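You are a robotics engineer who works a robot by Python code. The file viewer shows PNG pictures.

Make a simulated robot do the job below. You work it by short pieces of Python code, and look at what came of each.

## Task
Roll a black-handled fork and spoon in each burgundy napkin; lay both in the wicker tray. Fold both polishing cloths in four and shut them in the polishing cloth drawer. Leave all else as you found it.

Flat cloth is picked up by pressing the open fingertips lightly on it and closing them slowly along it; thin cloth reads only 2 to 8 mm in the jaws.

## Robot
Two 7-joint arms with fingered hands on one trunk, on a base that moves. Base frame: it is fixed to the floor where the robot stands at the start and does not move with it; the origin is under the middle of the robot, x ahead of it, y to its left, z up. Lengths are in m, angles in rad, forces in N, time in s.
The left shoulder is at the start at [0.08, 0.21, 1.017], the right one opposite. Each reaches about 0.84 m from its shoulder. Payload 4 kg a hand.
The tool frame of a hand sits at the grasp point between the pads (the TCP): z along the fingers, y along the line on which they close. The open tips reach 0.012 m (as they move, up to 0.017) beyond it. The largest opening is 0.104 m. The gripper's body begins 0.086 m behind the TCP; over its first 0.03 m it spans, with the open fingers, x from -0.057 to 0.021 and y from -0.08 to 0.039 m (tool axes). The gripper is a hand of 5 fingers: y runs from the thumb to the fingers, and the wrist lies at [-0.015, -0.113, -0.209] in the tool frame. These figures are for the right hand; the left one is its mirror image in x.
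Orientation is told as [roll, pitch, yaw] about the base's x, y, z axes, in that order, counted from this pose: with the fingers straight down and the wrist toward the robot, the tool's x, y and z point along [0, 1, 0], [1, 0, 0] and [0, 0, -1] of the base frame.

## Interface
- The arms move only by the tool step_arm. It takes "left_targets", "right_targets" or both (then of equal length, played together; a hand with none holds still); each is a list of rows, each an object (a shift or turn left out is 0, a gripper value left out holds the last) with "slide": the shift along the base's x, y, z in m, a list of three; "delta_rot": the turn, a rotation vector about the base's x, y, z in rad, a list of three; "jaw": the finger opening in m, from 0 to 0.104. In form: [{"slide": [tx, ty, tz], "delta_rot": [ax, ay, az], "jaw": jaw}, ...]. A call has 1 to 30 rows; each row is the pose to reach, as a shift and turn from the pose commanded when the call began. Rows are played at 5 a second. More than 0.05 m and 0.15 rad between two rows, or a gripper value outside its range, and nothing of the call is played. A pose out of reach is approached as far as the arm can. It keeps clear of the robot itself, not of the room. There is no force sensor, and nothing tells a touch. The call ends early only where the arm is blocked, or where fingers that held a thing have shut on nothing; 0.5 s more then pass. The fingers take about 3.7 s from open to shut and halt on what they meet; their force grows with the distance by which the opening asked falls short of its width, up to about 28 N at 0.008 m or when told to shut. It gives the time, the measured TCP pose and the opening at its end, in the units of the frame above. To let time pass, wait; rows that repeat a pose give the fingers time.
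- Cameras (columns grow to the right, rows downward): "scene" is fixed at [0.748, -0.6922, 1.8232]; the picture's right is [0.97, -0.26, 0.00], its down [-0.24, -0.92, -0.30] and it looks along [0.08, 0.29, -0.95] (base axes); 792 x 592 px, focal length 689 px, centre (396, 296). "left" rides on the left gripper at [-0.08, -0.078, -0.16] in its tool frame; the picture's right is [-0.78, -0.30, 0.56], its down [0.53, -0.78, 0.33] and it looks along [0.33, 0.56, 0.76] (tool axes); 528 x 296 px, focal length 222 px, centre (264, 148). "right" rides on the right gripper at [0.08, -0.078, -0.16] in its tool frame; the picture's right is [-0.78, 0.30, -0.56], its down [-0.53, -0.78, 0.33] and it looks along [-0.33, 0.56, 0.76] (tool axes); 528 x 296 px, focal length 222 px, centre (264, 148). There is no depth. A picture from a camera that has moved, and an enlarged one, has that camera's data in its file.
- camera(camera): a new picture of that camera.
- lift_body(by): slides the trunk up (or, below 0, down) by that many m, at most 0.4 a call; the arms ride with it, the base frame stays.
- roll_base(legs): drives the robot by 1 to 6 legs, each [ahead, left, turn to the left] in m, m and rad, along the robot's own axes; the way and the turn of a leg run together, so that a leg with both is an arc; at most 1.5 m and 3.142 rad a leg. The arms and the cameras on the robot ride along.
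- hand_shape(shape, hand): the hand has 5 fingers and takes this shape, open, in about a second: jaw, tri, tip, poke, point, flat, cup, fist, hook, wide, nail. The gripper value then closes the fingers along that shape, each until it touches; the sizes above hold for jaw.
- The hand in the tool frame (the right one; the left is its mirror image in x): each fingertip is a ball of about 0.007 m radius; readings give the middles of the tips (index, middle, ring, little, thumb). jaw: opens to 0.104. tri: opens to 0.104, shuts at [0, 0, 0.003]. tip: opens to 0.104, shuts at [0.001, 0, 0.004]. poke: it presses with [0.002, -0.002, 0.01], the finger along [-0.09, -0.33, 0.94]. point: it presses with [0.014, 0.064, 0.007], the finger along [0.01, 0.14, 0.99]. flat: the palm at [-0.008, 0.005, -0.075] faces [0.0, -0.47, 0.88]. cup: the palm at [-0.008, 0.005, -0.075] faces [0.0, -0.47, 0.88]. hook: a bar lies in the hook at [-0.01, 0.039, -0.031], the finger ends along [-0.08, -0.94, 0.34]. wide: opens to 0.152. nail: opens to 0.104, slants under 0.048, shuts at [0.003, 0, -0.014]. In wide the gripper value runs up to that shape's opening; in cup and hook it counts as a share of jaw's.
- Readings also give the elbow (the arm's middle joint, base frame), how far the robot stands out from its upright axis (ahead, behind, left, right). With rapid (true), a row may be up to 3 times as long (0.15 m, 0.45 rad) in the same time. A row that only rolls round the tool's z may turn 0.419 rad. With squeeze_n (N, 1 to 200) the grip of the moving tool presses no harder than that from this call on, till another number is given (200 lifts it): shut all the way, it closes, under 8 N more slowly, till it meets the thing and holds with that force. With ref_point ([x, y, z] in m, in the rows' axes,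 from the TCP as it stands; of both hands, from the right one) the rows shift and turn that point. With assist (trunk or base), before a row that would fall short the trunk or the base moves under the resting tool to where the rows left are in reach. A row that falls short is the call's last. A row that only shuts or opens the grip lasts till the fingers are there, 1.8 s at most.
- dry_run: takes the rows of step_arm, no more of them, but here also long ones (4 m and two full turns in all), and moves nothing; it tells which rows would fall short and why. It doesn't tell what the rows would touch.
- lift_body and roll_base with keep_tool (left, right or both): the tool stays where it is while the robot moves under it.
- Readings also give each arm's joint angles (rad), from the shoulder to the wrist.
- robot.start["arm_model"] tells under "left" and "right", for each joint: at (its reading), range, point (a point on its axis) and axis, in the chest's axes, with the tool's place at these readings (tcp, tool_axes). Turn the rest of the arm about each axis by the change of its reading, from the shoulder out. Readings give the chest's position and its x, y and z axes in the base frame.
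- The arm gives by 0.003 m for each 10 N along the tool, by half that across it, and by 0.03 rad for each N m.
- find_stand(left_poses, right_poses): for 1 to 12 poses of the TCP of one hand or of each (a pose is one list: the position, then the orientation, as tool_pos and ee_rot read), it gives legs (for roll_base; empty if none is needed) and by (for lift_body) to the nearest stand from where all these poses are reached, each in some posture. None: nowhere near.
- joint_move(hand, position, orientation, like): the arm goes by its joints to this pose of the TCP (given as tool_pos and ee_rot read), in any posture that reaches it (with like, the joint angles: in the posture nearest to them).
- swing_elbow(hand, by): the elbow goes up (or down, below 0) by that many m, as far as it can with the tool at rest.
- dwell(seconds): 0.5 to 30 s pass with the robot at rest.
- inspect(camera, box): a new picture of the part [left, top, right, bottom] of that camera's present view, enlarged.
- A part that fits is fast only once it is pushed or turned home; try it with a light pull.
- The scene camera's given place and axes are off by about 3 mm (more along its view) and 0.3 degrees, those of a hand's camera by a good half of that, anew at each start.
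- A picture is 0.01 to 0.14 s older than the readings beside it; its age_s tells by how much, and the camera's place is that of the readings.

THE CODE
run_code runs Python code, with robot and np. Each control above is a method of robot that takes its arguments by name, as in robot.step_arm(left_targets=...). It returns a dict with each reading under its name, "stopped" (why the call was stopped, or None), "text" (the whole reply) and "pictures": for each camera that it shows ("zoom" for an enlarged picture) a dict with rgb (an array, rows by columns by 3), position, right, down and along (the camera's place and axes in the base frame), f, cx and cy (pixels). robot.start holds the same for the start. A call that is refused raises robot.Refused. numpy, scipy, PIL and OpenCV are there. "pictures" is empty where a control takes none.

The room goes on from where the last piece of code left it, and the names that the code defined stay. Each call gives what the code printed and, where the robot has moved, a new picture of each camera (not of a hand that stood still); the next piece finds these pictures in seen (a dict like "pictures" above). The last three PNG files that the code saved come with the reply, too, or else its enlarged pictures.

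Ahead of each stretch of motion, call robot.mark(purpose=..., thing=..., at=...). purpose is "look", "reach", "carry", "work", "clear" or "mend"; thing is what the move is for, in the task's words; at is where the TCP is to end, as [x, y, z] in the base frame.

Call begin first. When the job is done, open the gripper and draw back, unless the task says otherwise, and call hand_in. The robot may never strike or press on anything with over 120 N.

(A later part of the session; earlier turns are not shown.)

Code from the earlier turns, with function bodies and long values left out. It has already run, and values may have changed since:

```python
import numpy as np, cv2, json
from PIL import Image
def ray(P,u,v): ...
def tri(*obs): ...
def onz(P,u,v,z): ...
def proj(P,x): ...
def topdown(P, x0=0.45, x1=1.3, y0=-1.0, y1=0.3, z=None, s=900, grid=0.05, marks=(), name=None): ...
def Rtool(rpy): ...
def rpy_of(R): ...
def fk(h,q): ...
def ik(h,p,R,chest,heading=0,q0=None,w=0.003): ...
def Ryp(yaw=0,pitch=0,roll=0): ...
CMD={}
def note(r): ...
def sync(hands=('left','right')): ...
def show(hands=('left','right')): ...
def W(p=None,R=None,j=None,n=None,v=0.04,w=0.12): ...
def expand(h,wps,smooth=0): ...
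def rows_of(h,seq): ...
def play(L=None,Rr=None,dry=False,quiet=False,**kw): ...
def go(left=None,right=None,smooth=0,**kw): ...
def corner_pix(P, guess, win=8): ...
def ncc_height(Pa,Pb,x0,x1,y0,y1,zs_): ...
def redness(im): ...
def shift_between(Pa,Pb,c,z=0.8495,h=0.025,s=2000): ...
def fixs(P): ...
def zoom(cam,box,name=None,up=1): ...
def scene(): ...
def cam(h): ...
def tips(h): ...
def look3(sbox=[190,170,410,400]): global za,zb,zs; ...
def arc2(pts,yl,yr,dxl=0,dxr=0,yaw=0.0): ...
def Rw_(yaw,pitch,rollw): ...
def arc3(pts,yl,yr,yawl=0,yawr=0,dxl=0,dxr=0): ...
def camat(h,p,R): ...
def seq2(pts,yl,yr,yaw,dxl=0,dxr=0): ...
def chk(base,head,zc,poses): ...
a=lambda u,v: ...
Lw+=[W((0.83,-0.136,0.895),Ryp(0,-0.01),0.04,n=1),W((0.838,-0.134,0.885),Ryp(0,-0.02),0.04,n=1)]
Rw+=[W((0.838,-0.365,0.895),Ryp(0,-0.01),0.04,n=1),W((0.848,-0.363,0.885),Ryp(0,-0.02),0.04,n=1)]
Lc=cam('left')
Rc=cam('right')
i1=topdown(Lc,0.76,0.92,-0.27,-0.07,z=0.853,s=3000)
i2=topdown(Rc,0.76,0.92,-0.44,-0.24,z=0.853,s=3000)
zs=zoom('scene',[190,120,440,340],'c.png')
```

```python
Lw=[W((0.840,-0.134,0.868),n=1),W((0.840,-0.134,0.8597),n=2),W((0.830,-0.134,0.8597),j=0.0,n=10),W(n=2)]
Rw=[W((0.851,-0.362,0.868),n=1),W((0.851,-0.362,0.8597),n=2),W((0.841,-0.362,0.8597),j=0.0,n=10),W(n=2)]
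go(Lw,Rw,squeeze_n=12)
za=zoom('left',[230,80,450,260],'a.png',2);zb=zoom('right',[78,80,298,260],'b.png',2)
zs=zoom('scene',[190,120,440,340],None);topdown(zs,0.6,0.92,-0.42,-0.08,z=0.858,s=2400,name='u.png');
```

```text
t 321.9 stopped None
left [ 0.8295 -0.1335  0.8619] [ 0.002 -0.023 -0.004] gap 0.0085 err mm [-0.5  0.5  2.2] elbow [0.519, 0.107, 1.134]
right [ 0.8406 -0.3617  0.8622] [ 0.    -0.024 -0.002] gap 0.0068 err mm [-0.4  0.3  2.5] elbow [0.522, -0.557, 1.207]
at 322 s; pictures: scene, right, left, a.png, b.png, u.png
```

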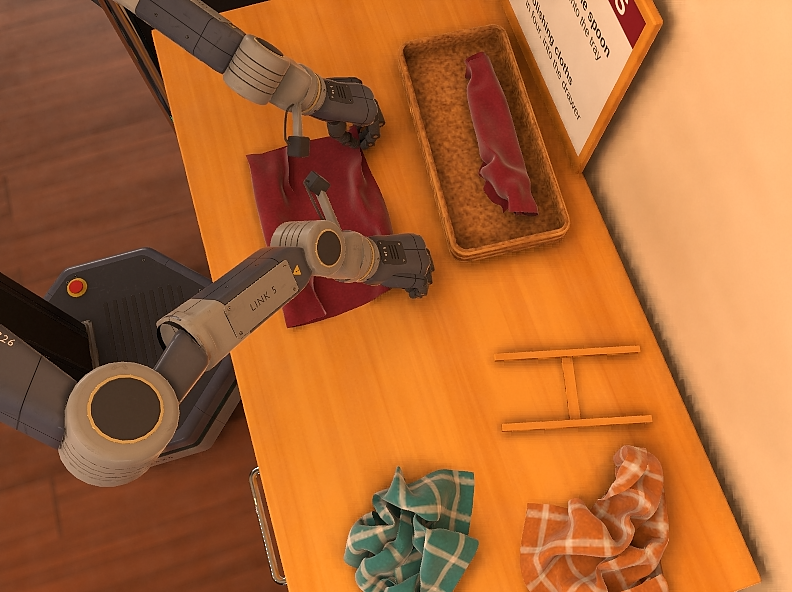

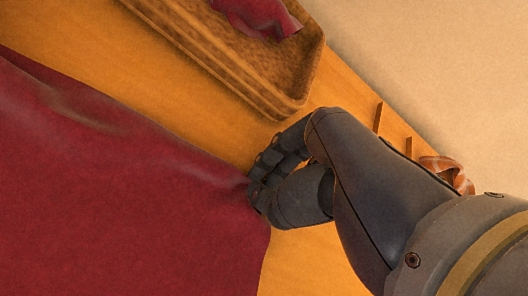

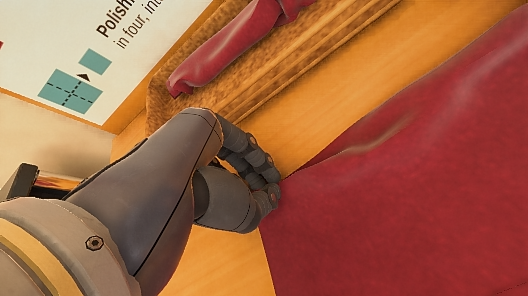

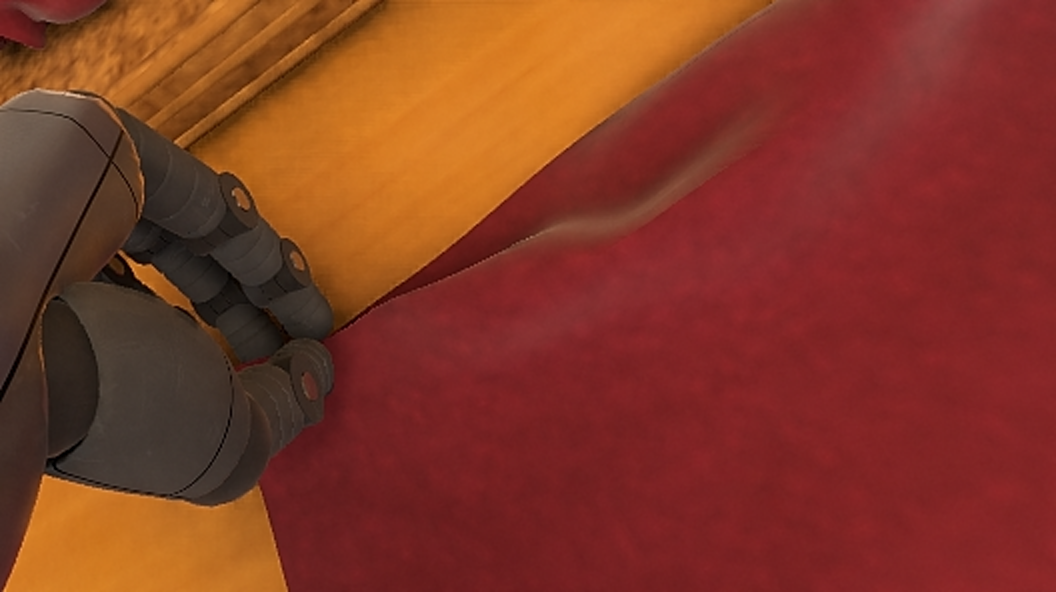

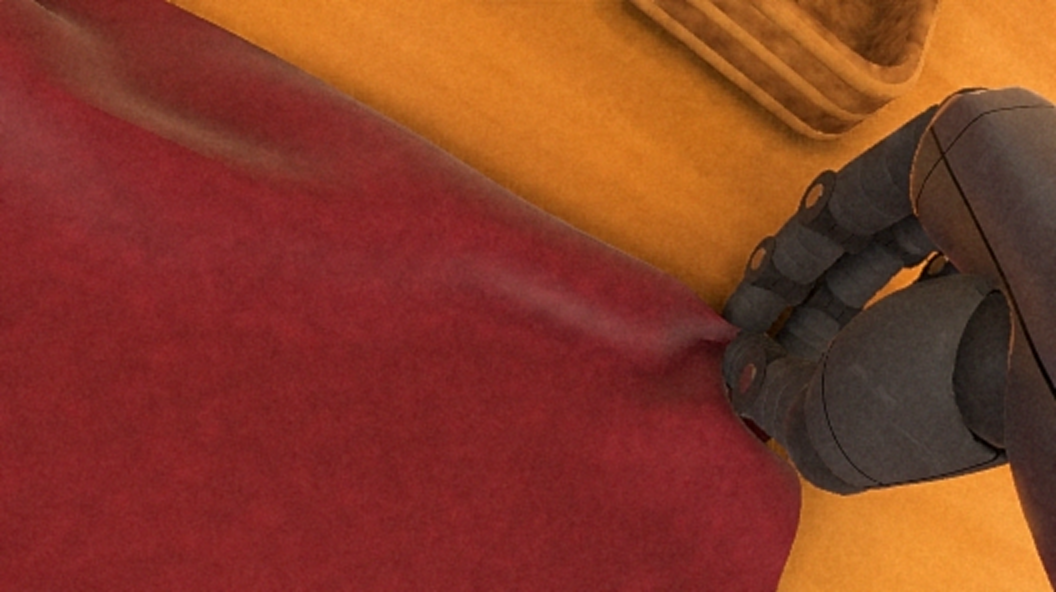

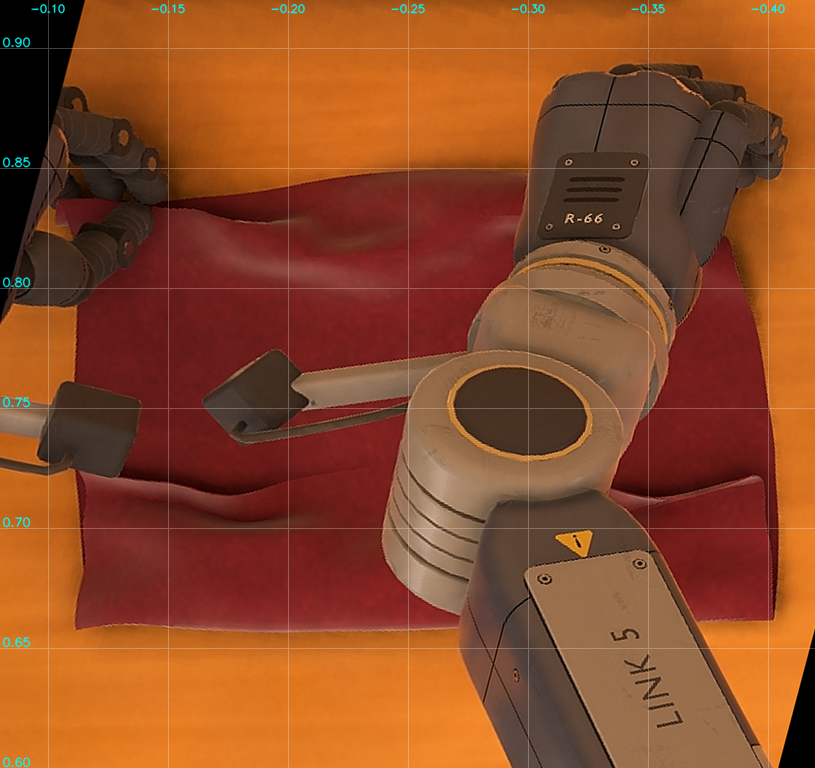

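```python
robot.mark(purpose="work",thing="roll fork and spoon in napkin 2: far part over",at=[0.612,-0.366,0.872])
P=[(0.828,0.874,-0.02),(0.816,0.895,-0.04),(0.795,0.916,-0.08),(0.766,0.931,-0.12),(0.733,0.938,-0.17),(0.70,0.935,-0.22),(0.67,0.924,-0.27),(0.645,0.907,-0.32),(0.627,0.888,-0.37),(0.619,0.872,-0.4)]
n=len(P)
Lw=[W((x,-0.134-0.004*i/(n-1),z),Ryp(0,p),n=1) for i,(x,z,p) in enumerate(P)]
Rw=[W((x+0.011-0.018*i/(n-1),-0.362-0.003*i/(n-1),z),Ryp(0,p),n=1) for i,(x,z,p) in enumerate(P)]
go(Lw,Rw,dry=True)
go(Lw,Rw)
look3([190,120,440,340])
```

```text
every row is in reach
left fingertips at the last pose, as now bent (base frame): [[0.629, -0.144, 0.873], [0.63, -0.127, 0.874], [0.623, -0.11, 0.875], [0.621, -0.096, 0.887], [0.615, -0.139, 0.871]]
right fingertips at the last pose, as now bent (base frame): [[0.621, -0.359, 0.873], [0.619, -0.376, 0.874], [0.616, -0.393, 0.874], [0.613, -0.407, 0.887], [0.608, -0.364, 0.871]]
t 326.4 stopped None
left [ 0.6176 -0.1378  0.8729] [-0.002 -0.405 -0.002] gap 0.0063 err mm [-1.4  0.2  0.9] elbow [0.41, 0.173, 1.075]
right [ 0.6105 -0.3653  0.8727] [-0.004 -0.396  0.002] gap 0.004 err mm [-1.5 -0.3  0.7] elbow [0.132, -0.331, 1.077]
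at 327 s; pictures: scene, right, left, a.png, b.png, c.png
```

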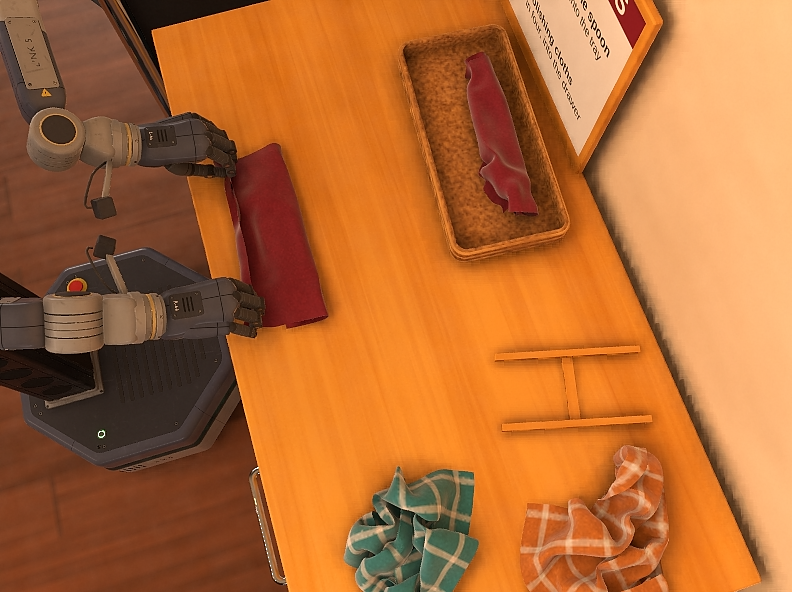

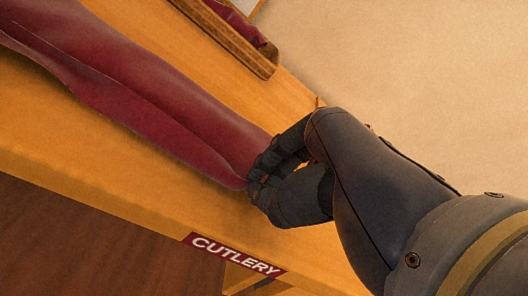

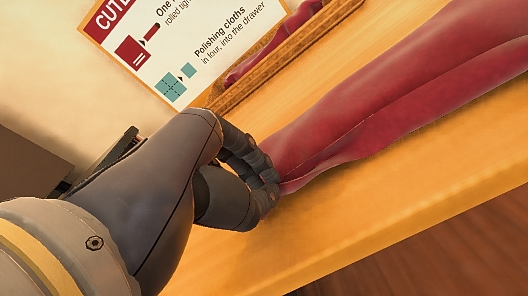

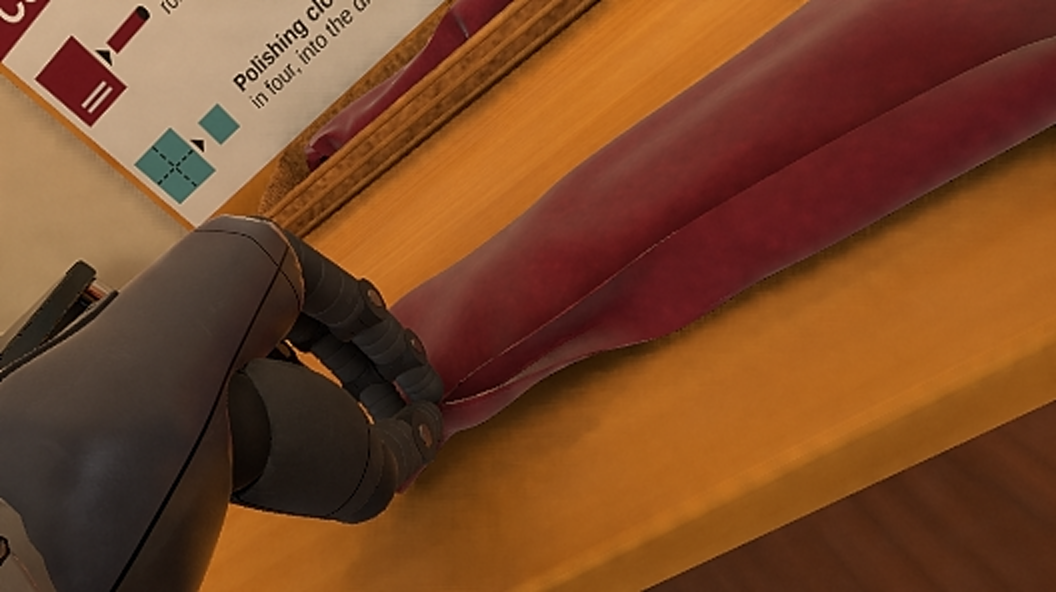

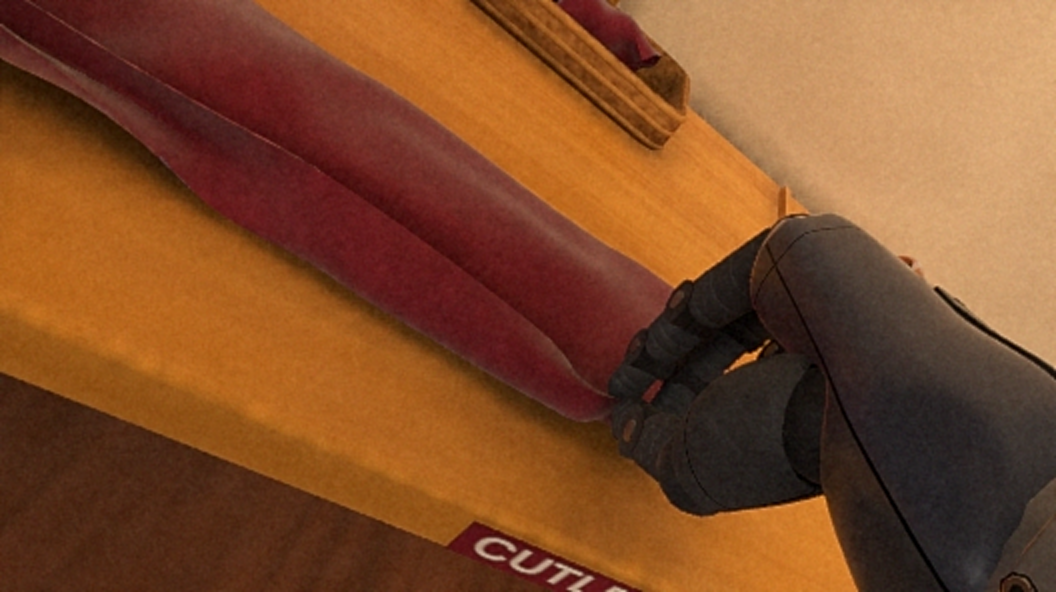

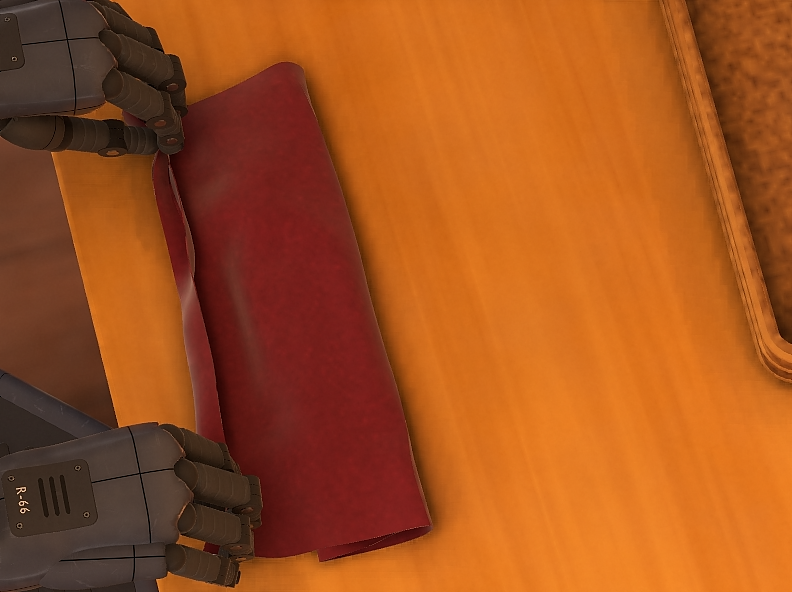

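```python
topdown(zs,0.56,0.76,-0.42,-0.08,z=0.865,s=3000,name='u.png');
z2=zoom('scene',[265,290,345,350],'b.png')
```

```text
at 327 s; pictures: u.png, b.png
```

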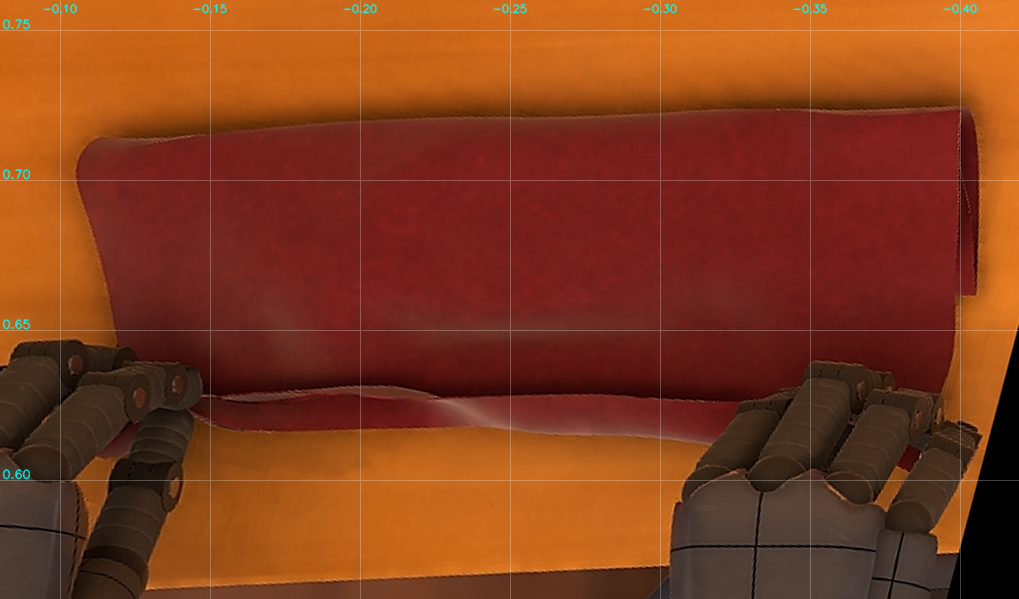

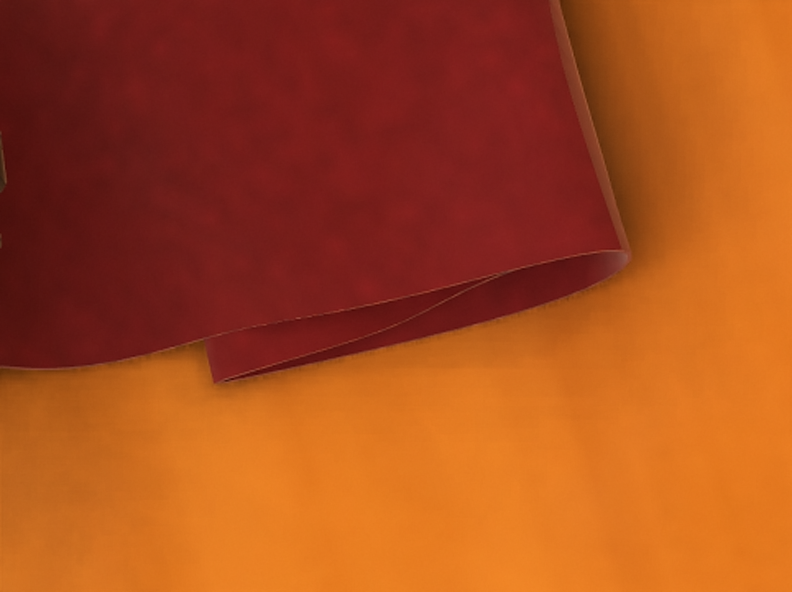

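```python
Lw=[W((0.607,-0.138,0.873),Ryp(0,-0.48),n=1),W((0.596,-0.138,0.874),Ryp(0,-0.56),n=1)]
Rw=[W((0.598,-0.365,0.873),Ryp(0,-0.48),n=1),W((0.585,-0.365,0.874),Ryp(0,-0.56),n=1)]
go(Lw,Rw,dry=True)
go(Lw,Rw)
zs=zoom('scene',[190,120,440,340],None)
topdown(zs,0.55,0.75,-0.42,-0.08,z=0.865,s=3000,name='u.png');
z2=zoom('scene',[255,290,335,350],'b.png')
```

```text
every row is in reach
left fingertips at the last pose, as now bent (base frame): [[0.605, -0.143, 0.877], [0.602, -0.127, 0.877], [0.599, -0.11, 0.877], [0.594, -0.096, 0.888], [0.593, -0.139, 0.873]]
right fingertips at the last pose, as now bent (base frame): [[0.593, -0.359, 0.876], [0.591, -0.376, 0.876], [0.587, -0.393, 0.876], [0.582, -0.408, 0.888], [0.582, -0.364, 0.873]]
t 327.5 stopped None
left [ 0.5946 -0.138   0.8753] [ 0.005 -0.564 -0.004] gap 0.0061 err mm [-1.4  0.   1.3] elbow [0.408, 0.167, 1.071]
right [ 0.5834 -0.3654  0.8748] [ 0.002 -0.565  0.002] gap 0.004 err mm [-1.6 -0.4  0.8] elbow [0.096, -0.398, 1.103]
at 328 s; pictures: scene, right, left, u.png, b.png
```

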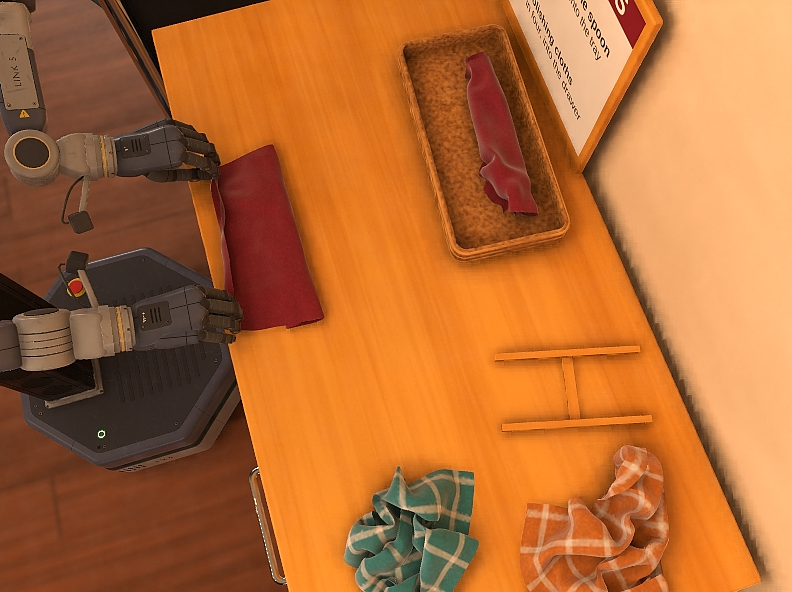

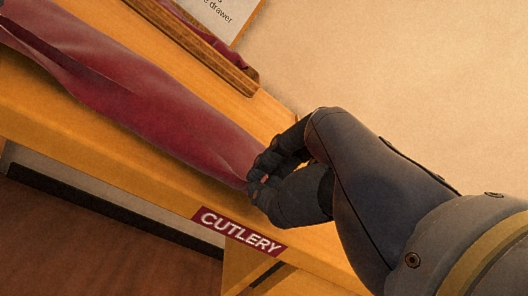

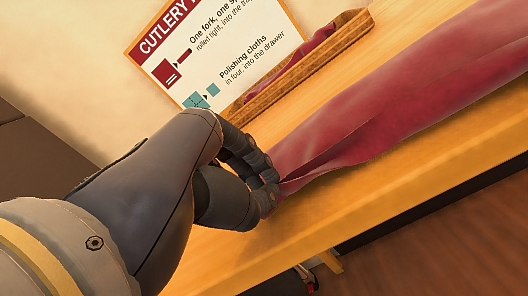

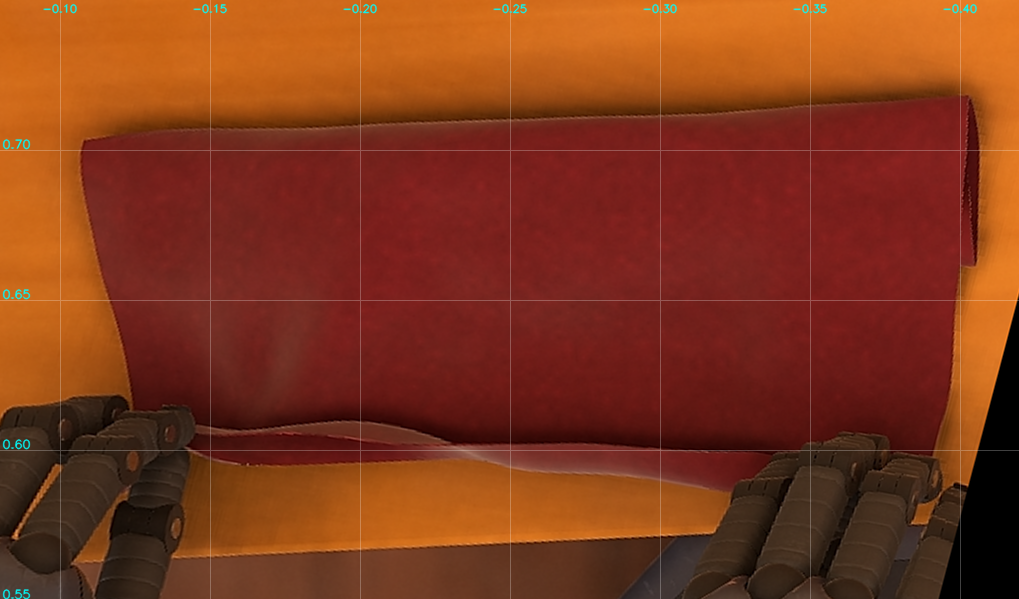

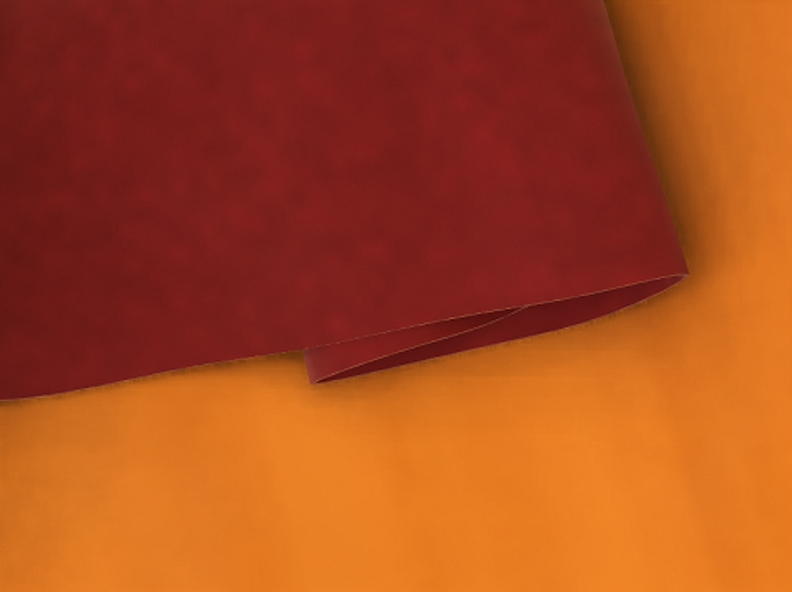

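```python
robot.mark(purpose="reach",thing="napkin 2, both ends of the roll",at=[0.685,-0.368,0.863])
Lw,Rw=seq2([(0.592,0.875,-0.54,0.02,3),(0.572,0.873,-0.48,0.02,1),(0.566,0.885,-0.42,0.024,1),(0.585,0.912,-0.32,0.04,1),(0.62,0.925,-0.2,0.055,1),(0.655,0.925,-0.08,0.07,1),(0.678,0.915,0,0.08,1),(0.68,0.905,0,0.08,1)],-0.138,-0.366,0,0,-0.008)
Rw[-3]['p']=(0.657,-0.367,0.925);Rw[-2]['p']=(0.685,-0.368,0.915);Rw[-1]['p']=(0.688,-0.368,0.905)
go(Lw,Rw,dry=True)
go(Lw,Rw)
Lc=cam('left');Rc=cam('right')
i1=topdown(Lc,0.55,0.75,-0.27,-0.07,z=0.86,s=3000);i2=topdown(Rc,0.55,0.75,-0.44,-0.24,z=0.86,s=3000)
Image.fromarray(np.hstack([i1,i2])).save('t.png')
zs=zoom('scene',[190,120,440,340],'c.png')
print(tips('left'),tips('right'))
```

```text
every row is in reach
left fingertips at the last pose, as now bent (base frame): [[0.688, -0.143, 0.903], [0.686, -0.127, 0.904], [0.683, -0.11, 0.906], [0.685, -0.096, 0.918], [0.676, -0.139, 0.906]]
right fingertips at the last pose, as now bent (base frame): [[0.696, -0.362, 0.902], [0.694, -0.379, 0.903], [0.691, -0.396, 0.905], [0.693, -0.411, 0.918], [0.685, -0.367, 0.905]]
t 330.5 stopped None
left [ 0.6788 -0.1377  0.9056] [ 0.    -0.004 -0.003] gap 0.0812 err mm [-1.2  0.3  0.6] elbow [0.439, 0.1491, 1.079]
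right [ 0.6871 -0.3671  0.906 ] [ 0.003 -0.003  0.002] gap 0.0808 err mm [-0.9  0.9  1. ] elbow [0.287, -0.379, 1.017]
[[ 0.7256 -0.1441  0.9018]
 [ 0.7256 -0.1265  0.9027]
 [ 0.7277 -0.1097  0.9053]
 [ 0.7269 -0.0949  0.9202]
 [ 0.6308 -0.1378  0.9021]] [[ 0.734  -0.3606  0.9025]
 [ 0.7347 -0.3774  0.9013]
 [ 0.7341 -0.3945  0.9056]
 [ 0.7353 -0.4096  0.9199]
 [ 0.6391 -0.3677  0.9029]]
at 331 s; pictures: scene, right, left, t.png, c.png
```

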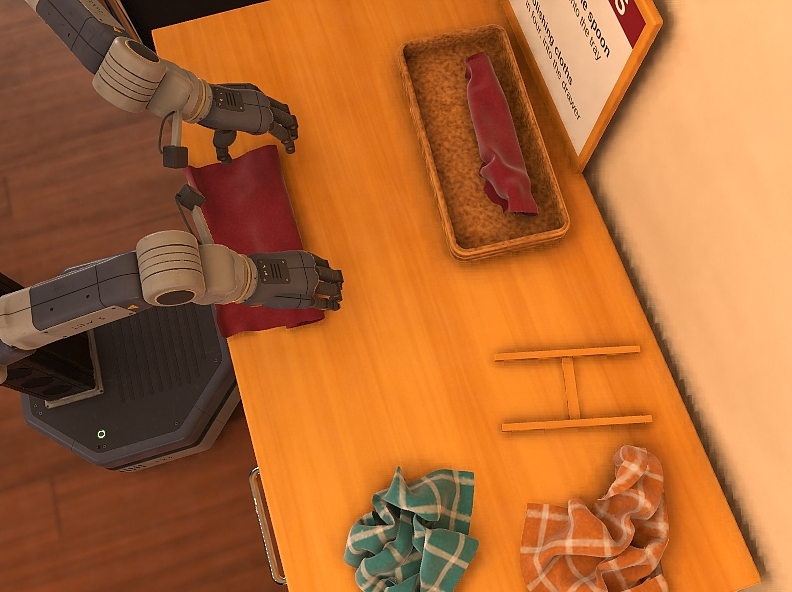

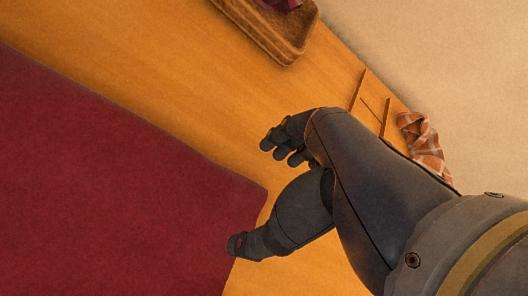

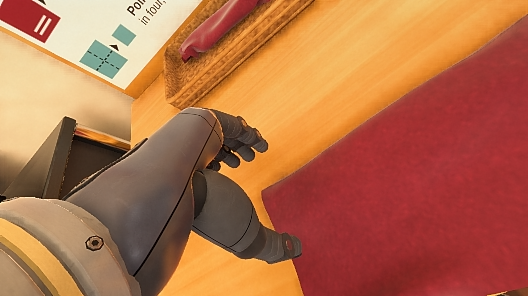

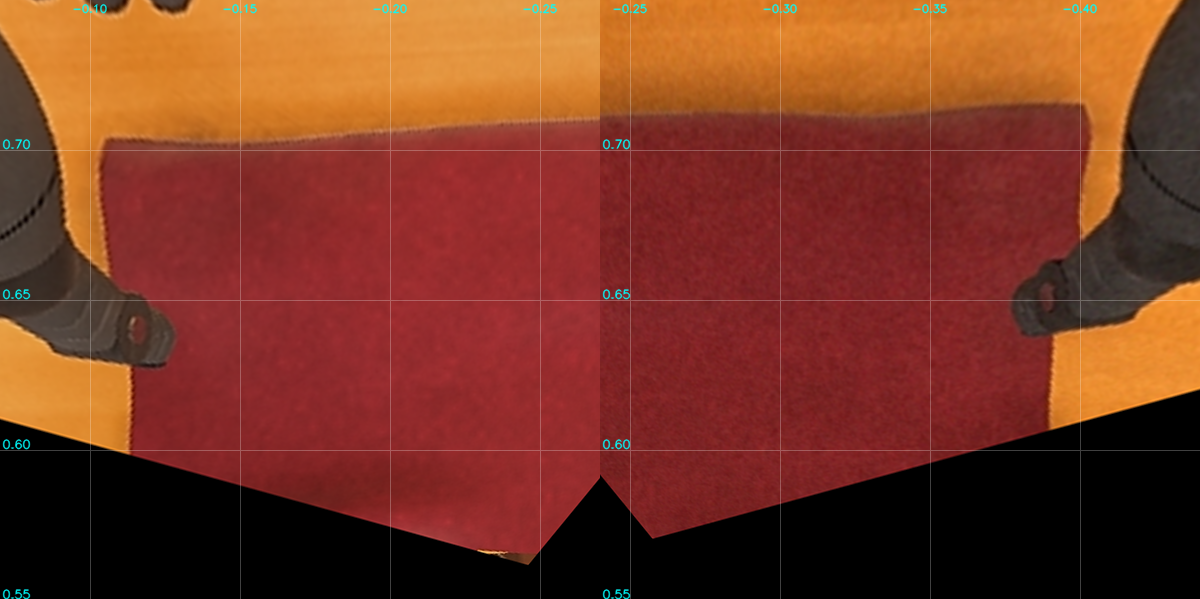

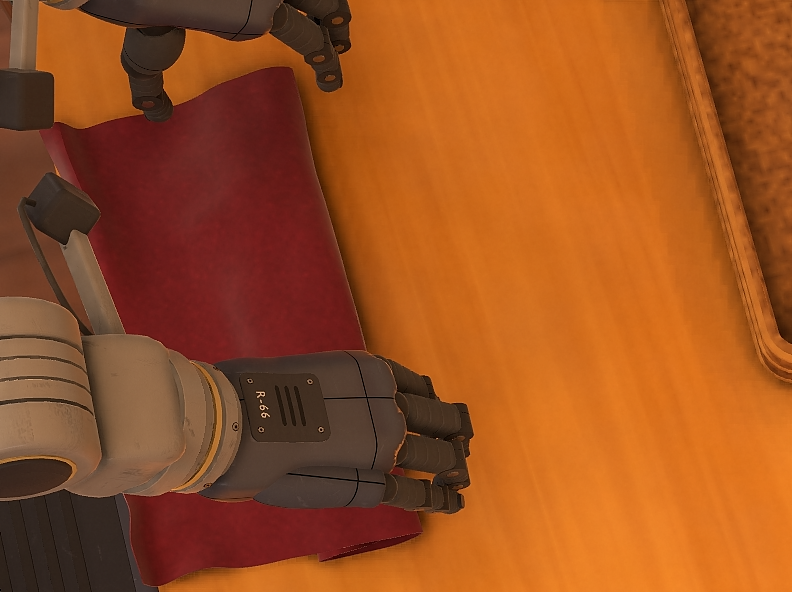

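```python
Lw=[W((0.682,-0.1355,0.88),Ryp(0,-0.015),0.062,n=2),W((0.682,-0.1355,0.8603),None,0.06,n=3),W((0.673,-0.1355,0.8603),j=0.0,n=14),W(n=2)]
Rw=[W((0.69,-0.368,0.88),Ryp(0,-0.015),0.064,n=2),W((0.69,-0.368,0.8603),None,0.062,n=3),W((0.677,-0.368,0.8603),j=0.0,n=14),W(n=2)]
go(Lw,Rw,squeeze_n=14)
za=zoom('left',[230,80,450,260],'a.png',2);zb=zoom('right',[78,80,298,260],'b.png',2)
zs=zoom('scene',[170,130,380,350],'c.png');print(tips('left'),tips('right'))
```

```text
t 338.0 stopped None
left [ 0.6719 -0.1349  0.862 ] [-0.003 -0.012 -0.003] gap 0.0097 err mm [-1.1  0.6  1.7] elbow [0.419, 0.1501, 1.068]
right [ 0.676  -0.3674  0.8619] [ 0.002 -0.016  0.002] gap 0.0108 err mm [-1.   0.6  1.6] elbow [0.261, -0.366, 1.0201]
[[ 0.6834 -0.1407  0.8585]
 [ 0.6832 -0.1238  0.8585]
 [ 0.6797 -0.1068  0.8625]
 [ 0.6821 -0.0932  0.874 ]
 [ 0.6672 -0.1361  0.8604]] [[ 0.6887 -0.3609  0.8576]
 [ 0.6888 -0.3788  0.8591]
 [ 0.6843 -0.3956  0.8621]
 [ 0.6864 -0.4093  0.8736]
 [ 0.673  -0.3667  0.862 ]]
at 338 s; pictures: scene, right, left, a.png, b.png, c.png
```

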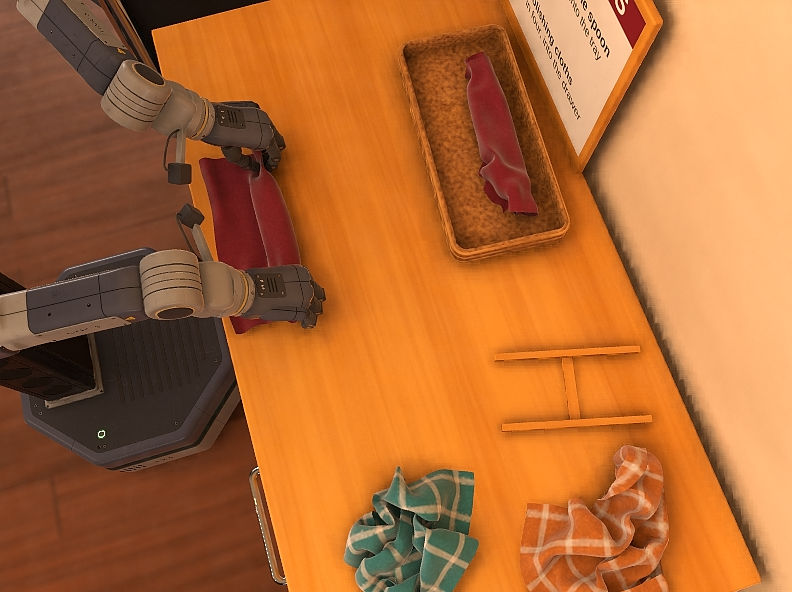

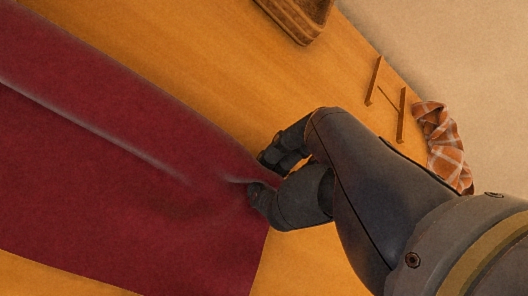

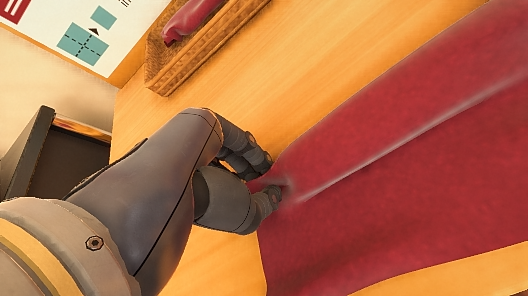

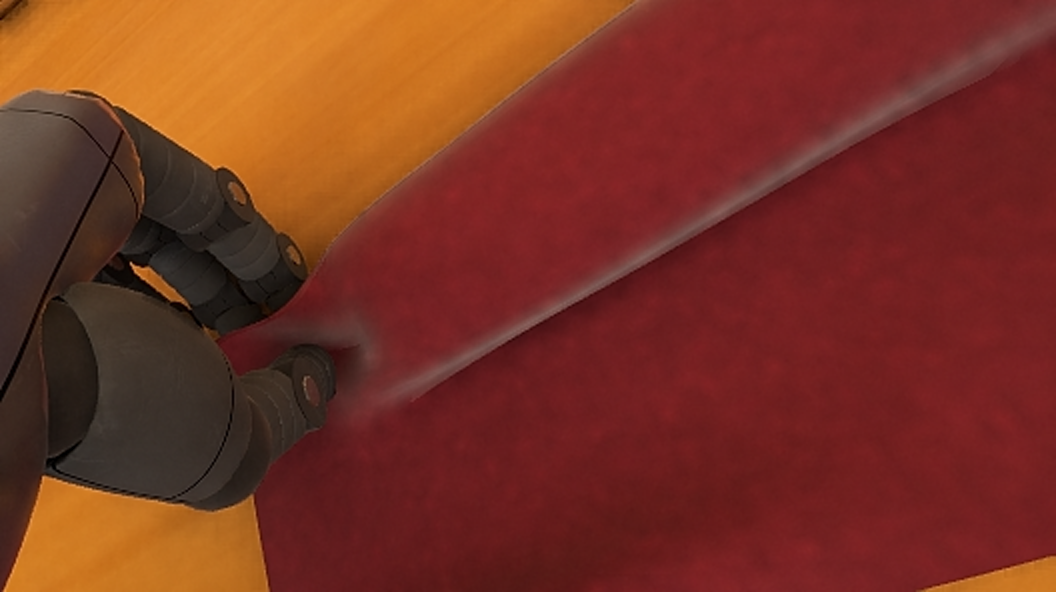

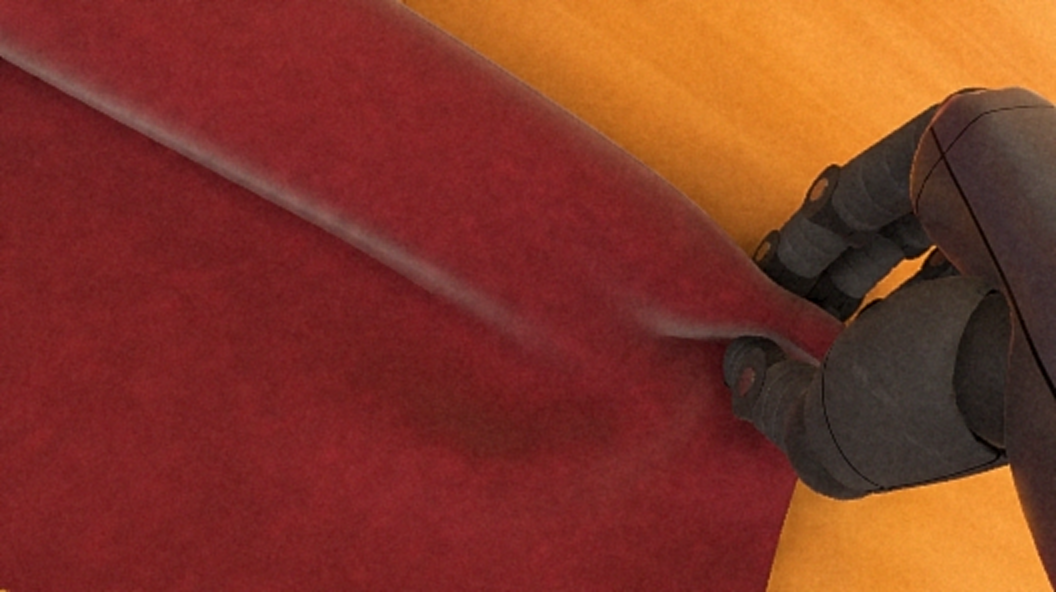

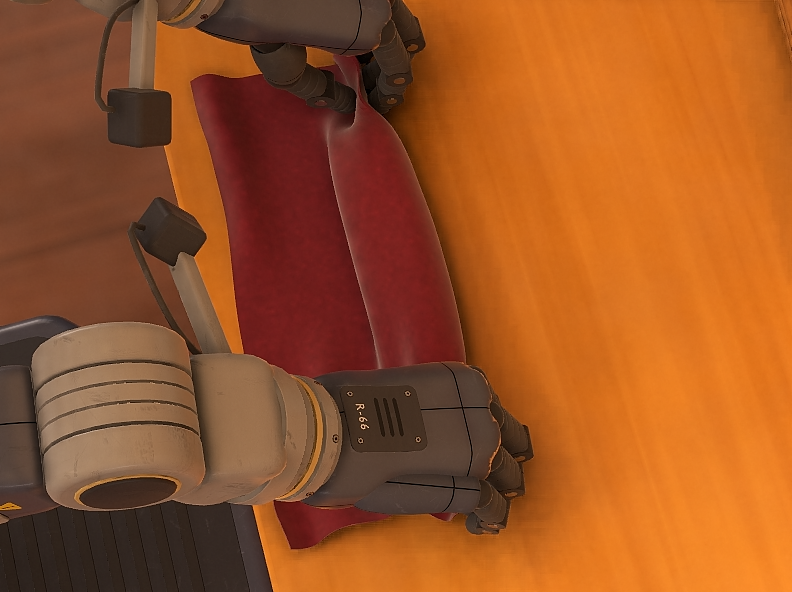

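```python
robot.mark(purpose="work",thing="roll fork and spoon in napkin 2: wind the tail under",at=[0.748,-0.368,0.875])
P=[(0.695,0.864,0.02),(0.73,0.866,0.07),(0.77,0.869,0.14),(0.808,0.884,0.26),(0.838,0.914,0.4),(0.85,0.944,0.53),(0.822,0.94,0.62),(0.788,0.92,0.68),(0.76,0.896,0.72),(0.746,0.876,0.76)]
Lw=[W((x-0.002,-0.1355,z),Ryp(0,p),n=1) for x,z,p in P]
Rw=[W((x+0.002,-0.368,z),Ryp(0,p),n=1) for x,z,p in P]
go(Lw,Rw,dry=True)
go(Lw,Rw)
look3([230,110,450,340])
```

```text
every row is in reach
left fingertips at the last pose, as now bent (base frame): [[0.748, -0.142, 0.865], [0.748, -0.125, 0.866], [0.748, -0.108, 0.871], [0.758, -0.094, 0.878], [0.738, -0.138, 0.879]]
right fingertips at the last pose, as now bent (base frame): [[0.753, -0.362, 0.865], [0.753, -0.379, 0.866], [0.752, -0.396, 0.871], [0.762, -0.41, 0.878], [0.744, -0.367, 0.879]]
t 340.9 stopped None
left [ 0.7435 -0.1358  0.8762] [-0.002  0.757 -0.005] gap 0.0038 err mm [-0.5 -0.3  0.2] elbow [0.551, 0.036, 1.1659]
right [ 0.747  -0.3676  0.8764] [0.002 0.756 0.002] gap 0.0103 err mm [-1.   0.4  0.4] elbow [0.507, -0.425, 1.099]
at 341 s; pictures: scene, right, left, a.png, b.png, c.png
```

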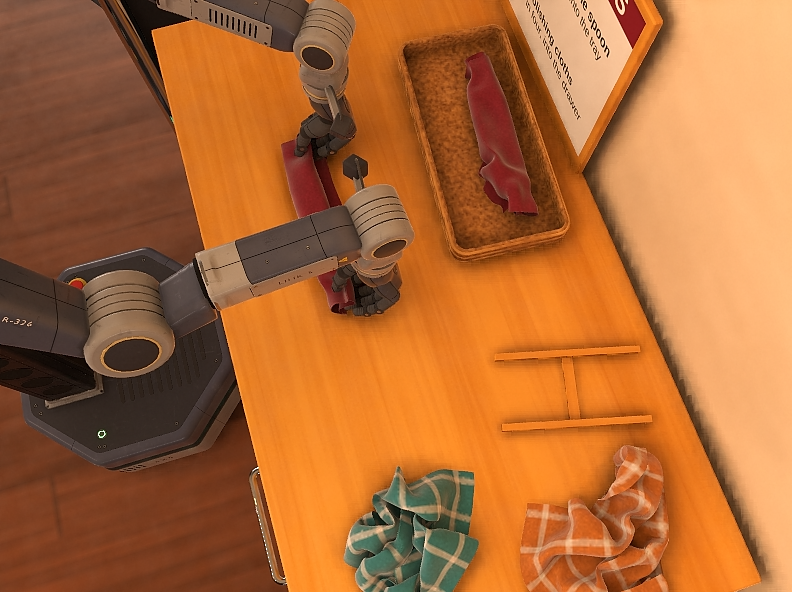

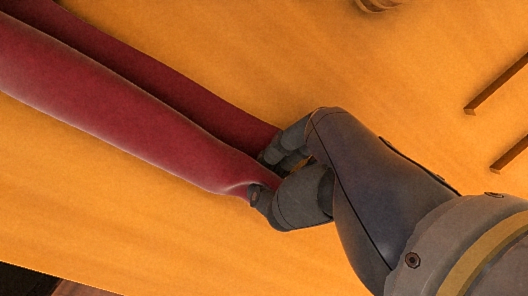

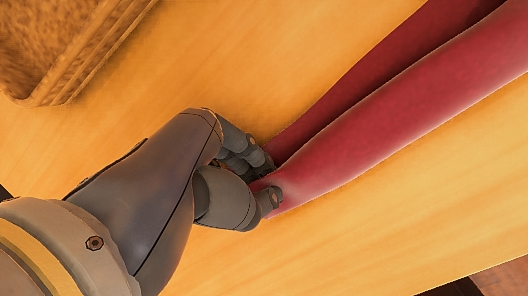

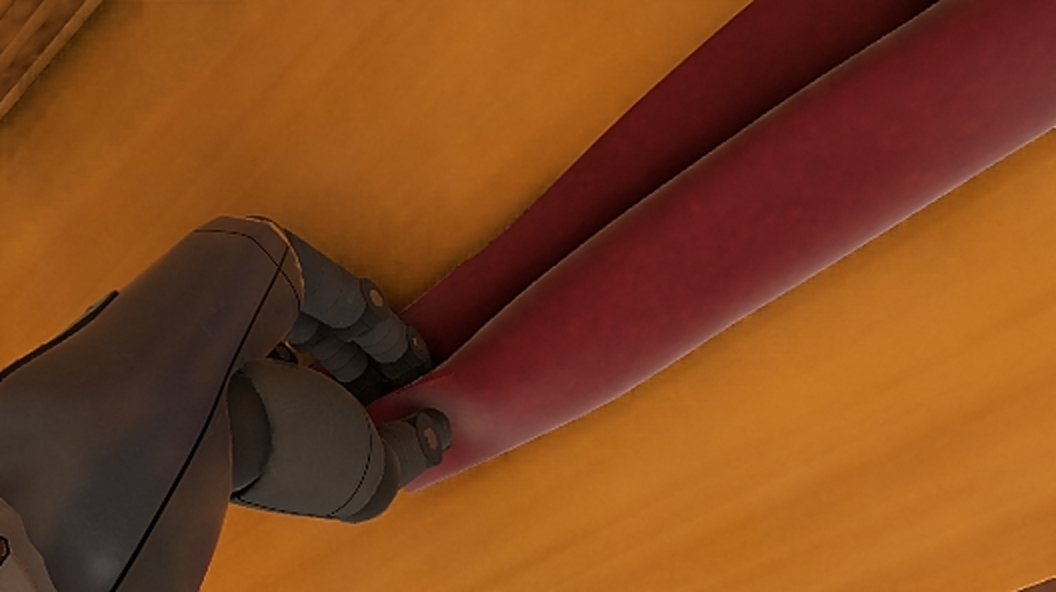

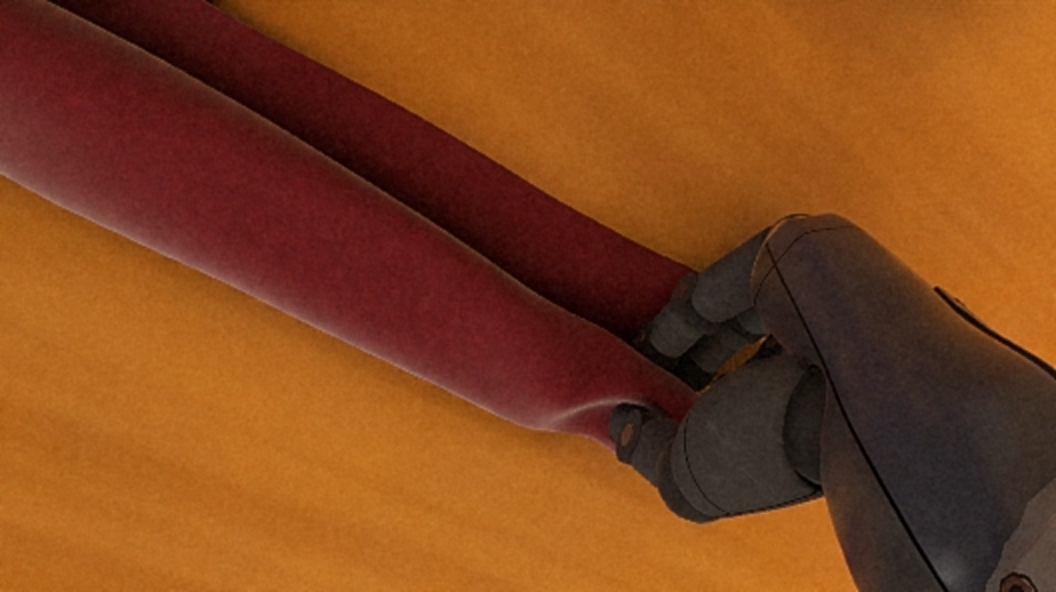

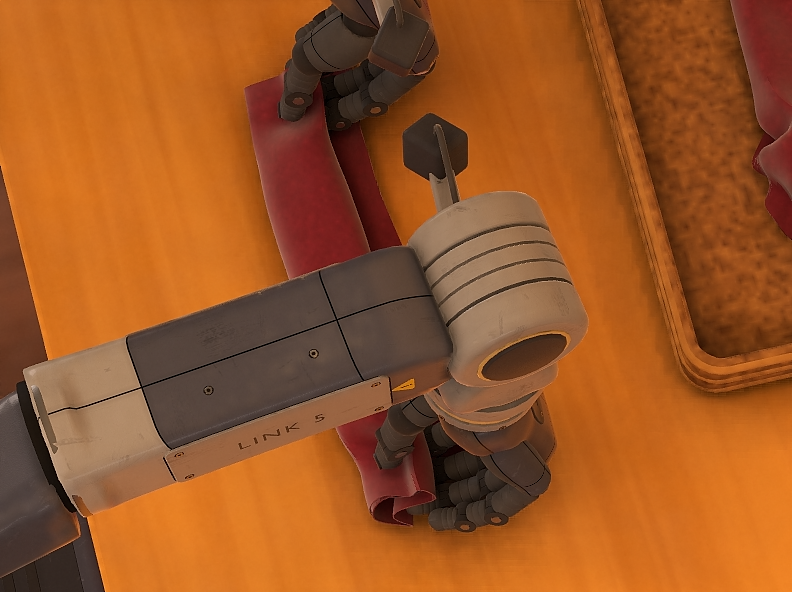

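```python
robot.mark(purpose="clear",thing="rolled burgundy napkin 2",at=[0.76,-0.385,0.94])
Lw,Rw=seq2([(0.74,0.882,0.72,0.03,5),(0.756,0.89,0.66,0.036,1),(0.775,0.91,0.53,0.045,1),(0.78,0.93,0.39,0.055,1),(0.77,0.945,0.25,0.065,1),(0.755,0.95,0.11,0.075,1),(0.745,0.95,0.0,0.08,1)],-0.1355,-0.368,0,-0.002,0.002)
for i,dy in zip(range(3,7),(0.005,0.015,0.025,0.03)):
    p=Lw[i]['p'];Lw[i]['p']=(p[0],p[1]+dy,p[2]);p=Rw[i]['p'];Rw[i]['p']=(p[0],p[1]-dy,p[2])
go(Lw,Rw)
look3([250,110,420,340])
```

```text
t 344.4 stopped None
left [ 0.7405 -0.1049  0.9516] [0.002 0.    0.002] gap 0.0808 err mm [-2.5  0.6  1.6] elbow [0.469, 0.162, 1.109]
right [ 0.7447 -0.3974  0.9508] [ 0.    -0.004  0.002] gap 0.081 err mm [-2.3  0.6  0.8] elbow [0.359, -0.42, 1.025]
at 344 s; pictures: scene, right, left, a.png, b.png, c.png
```

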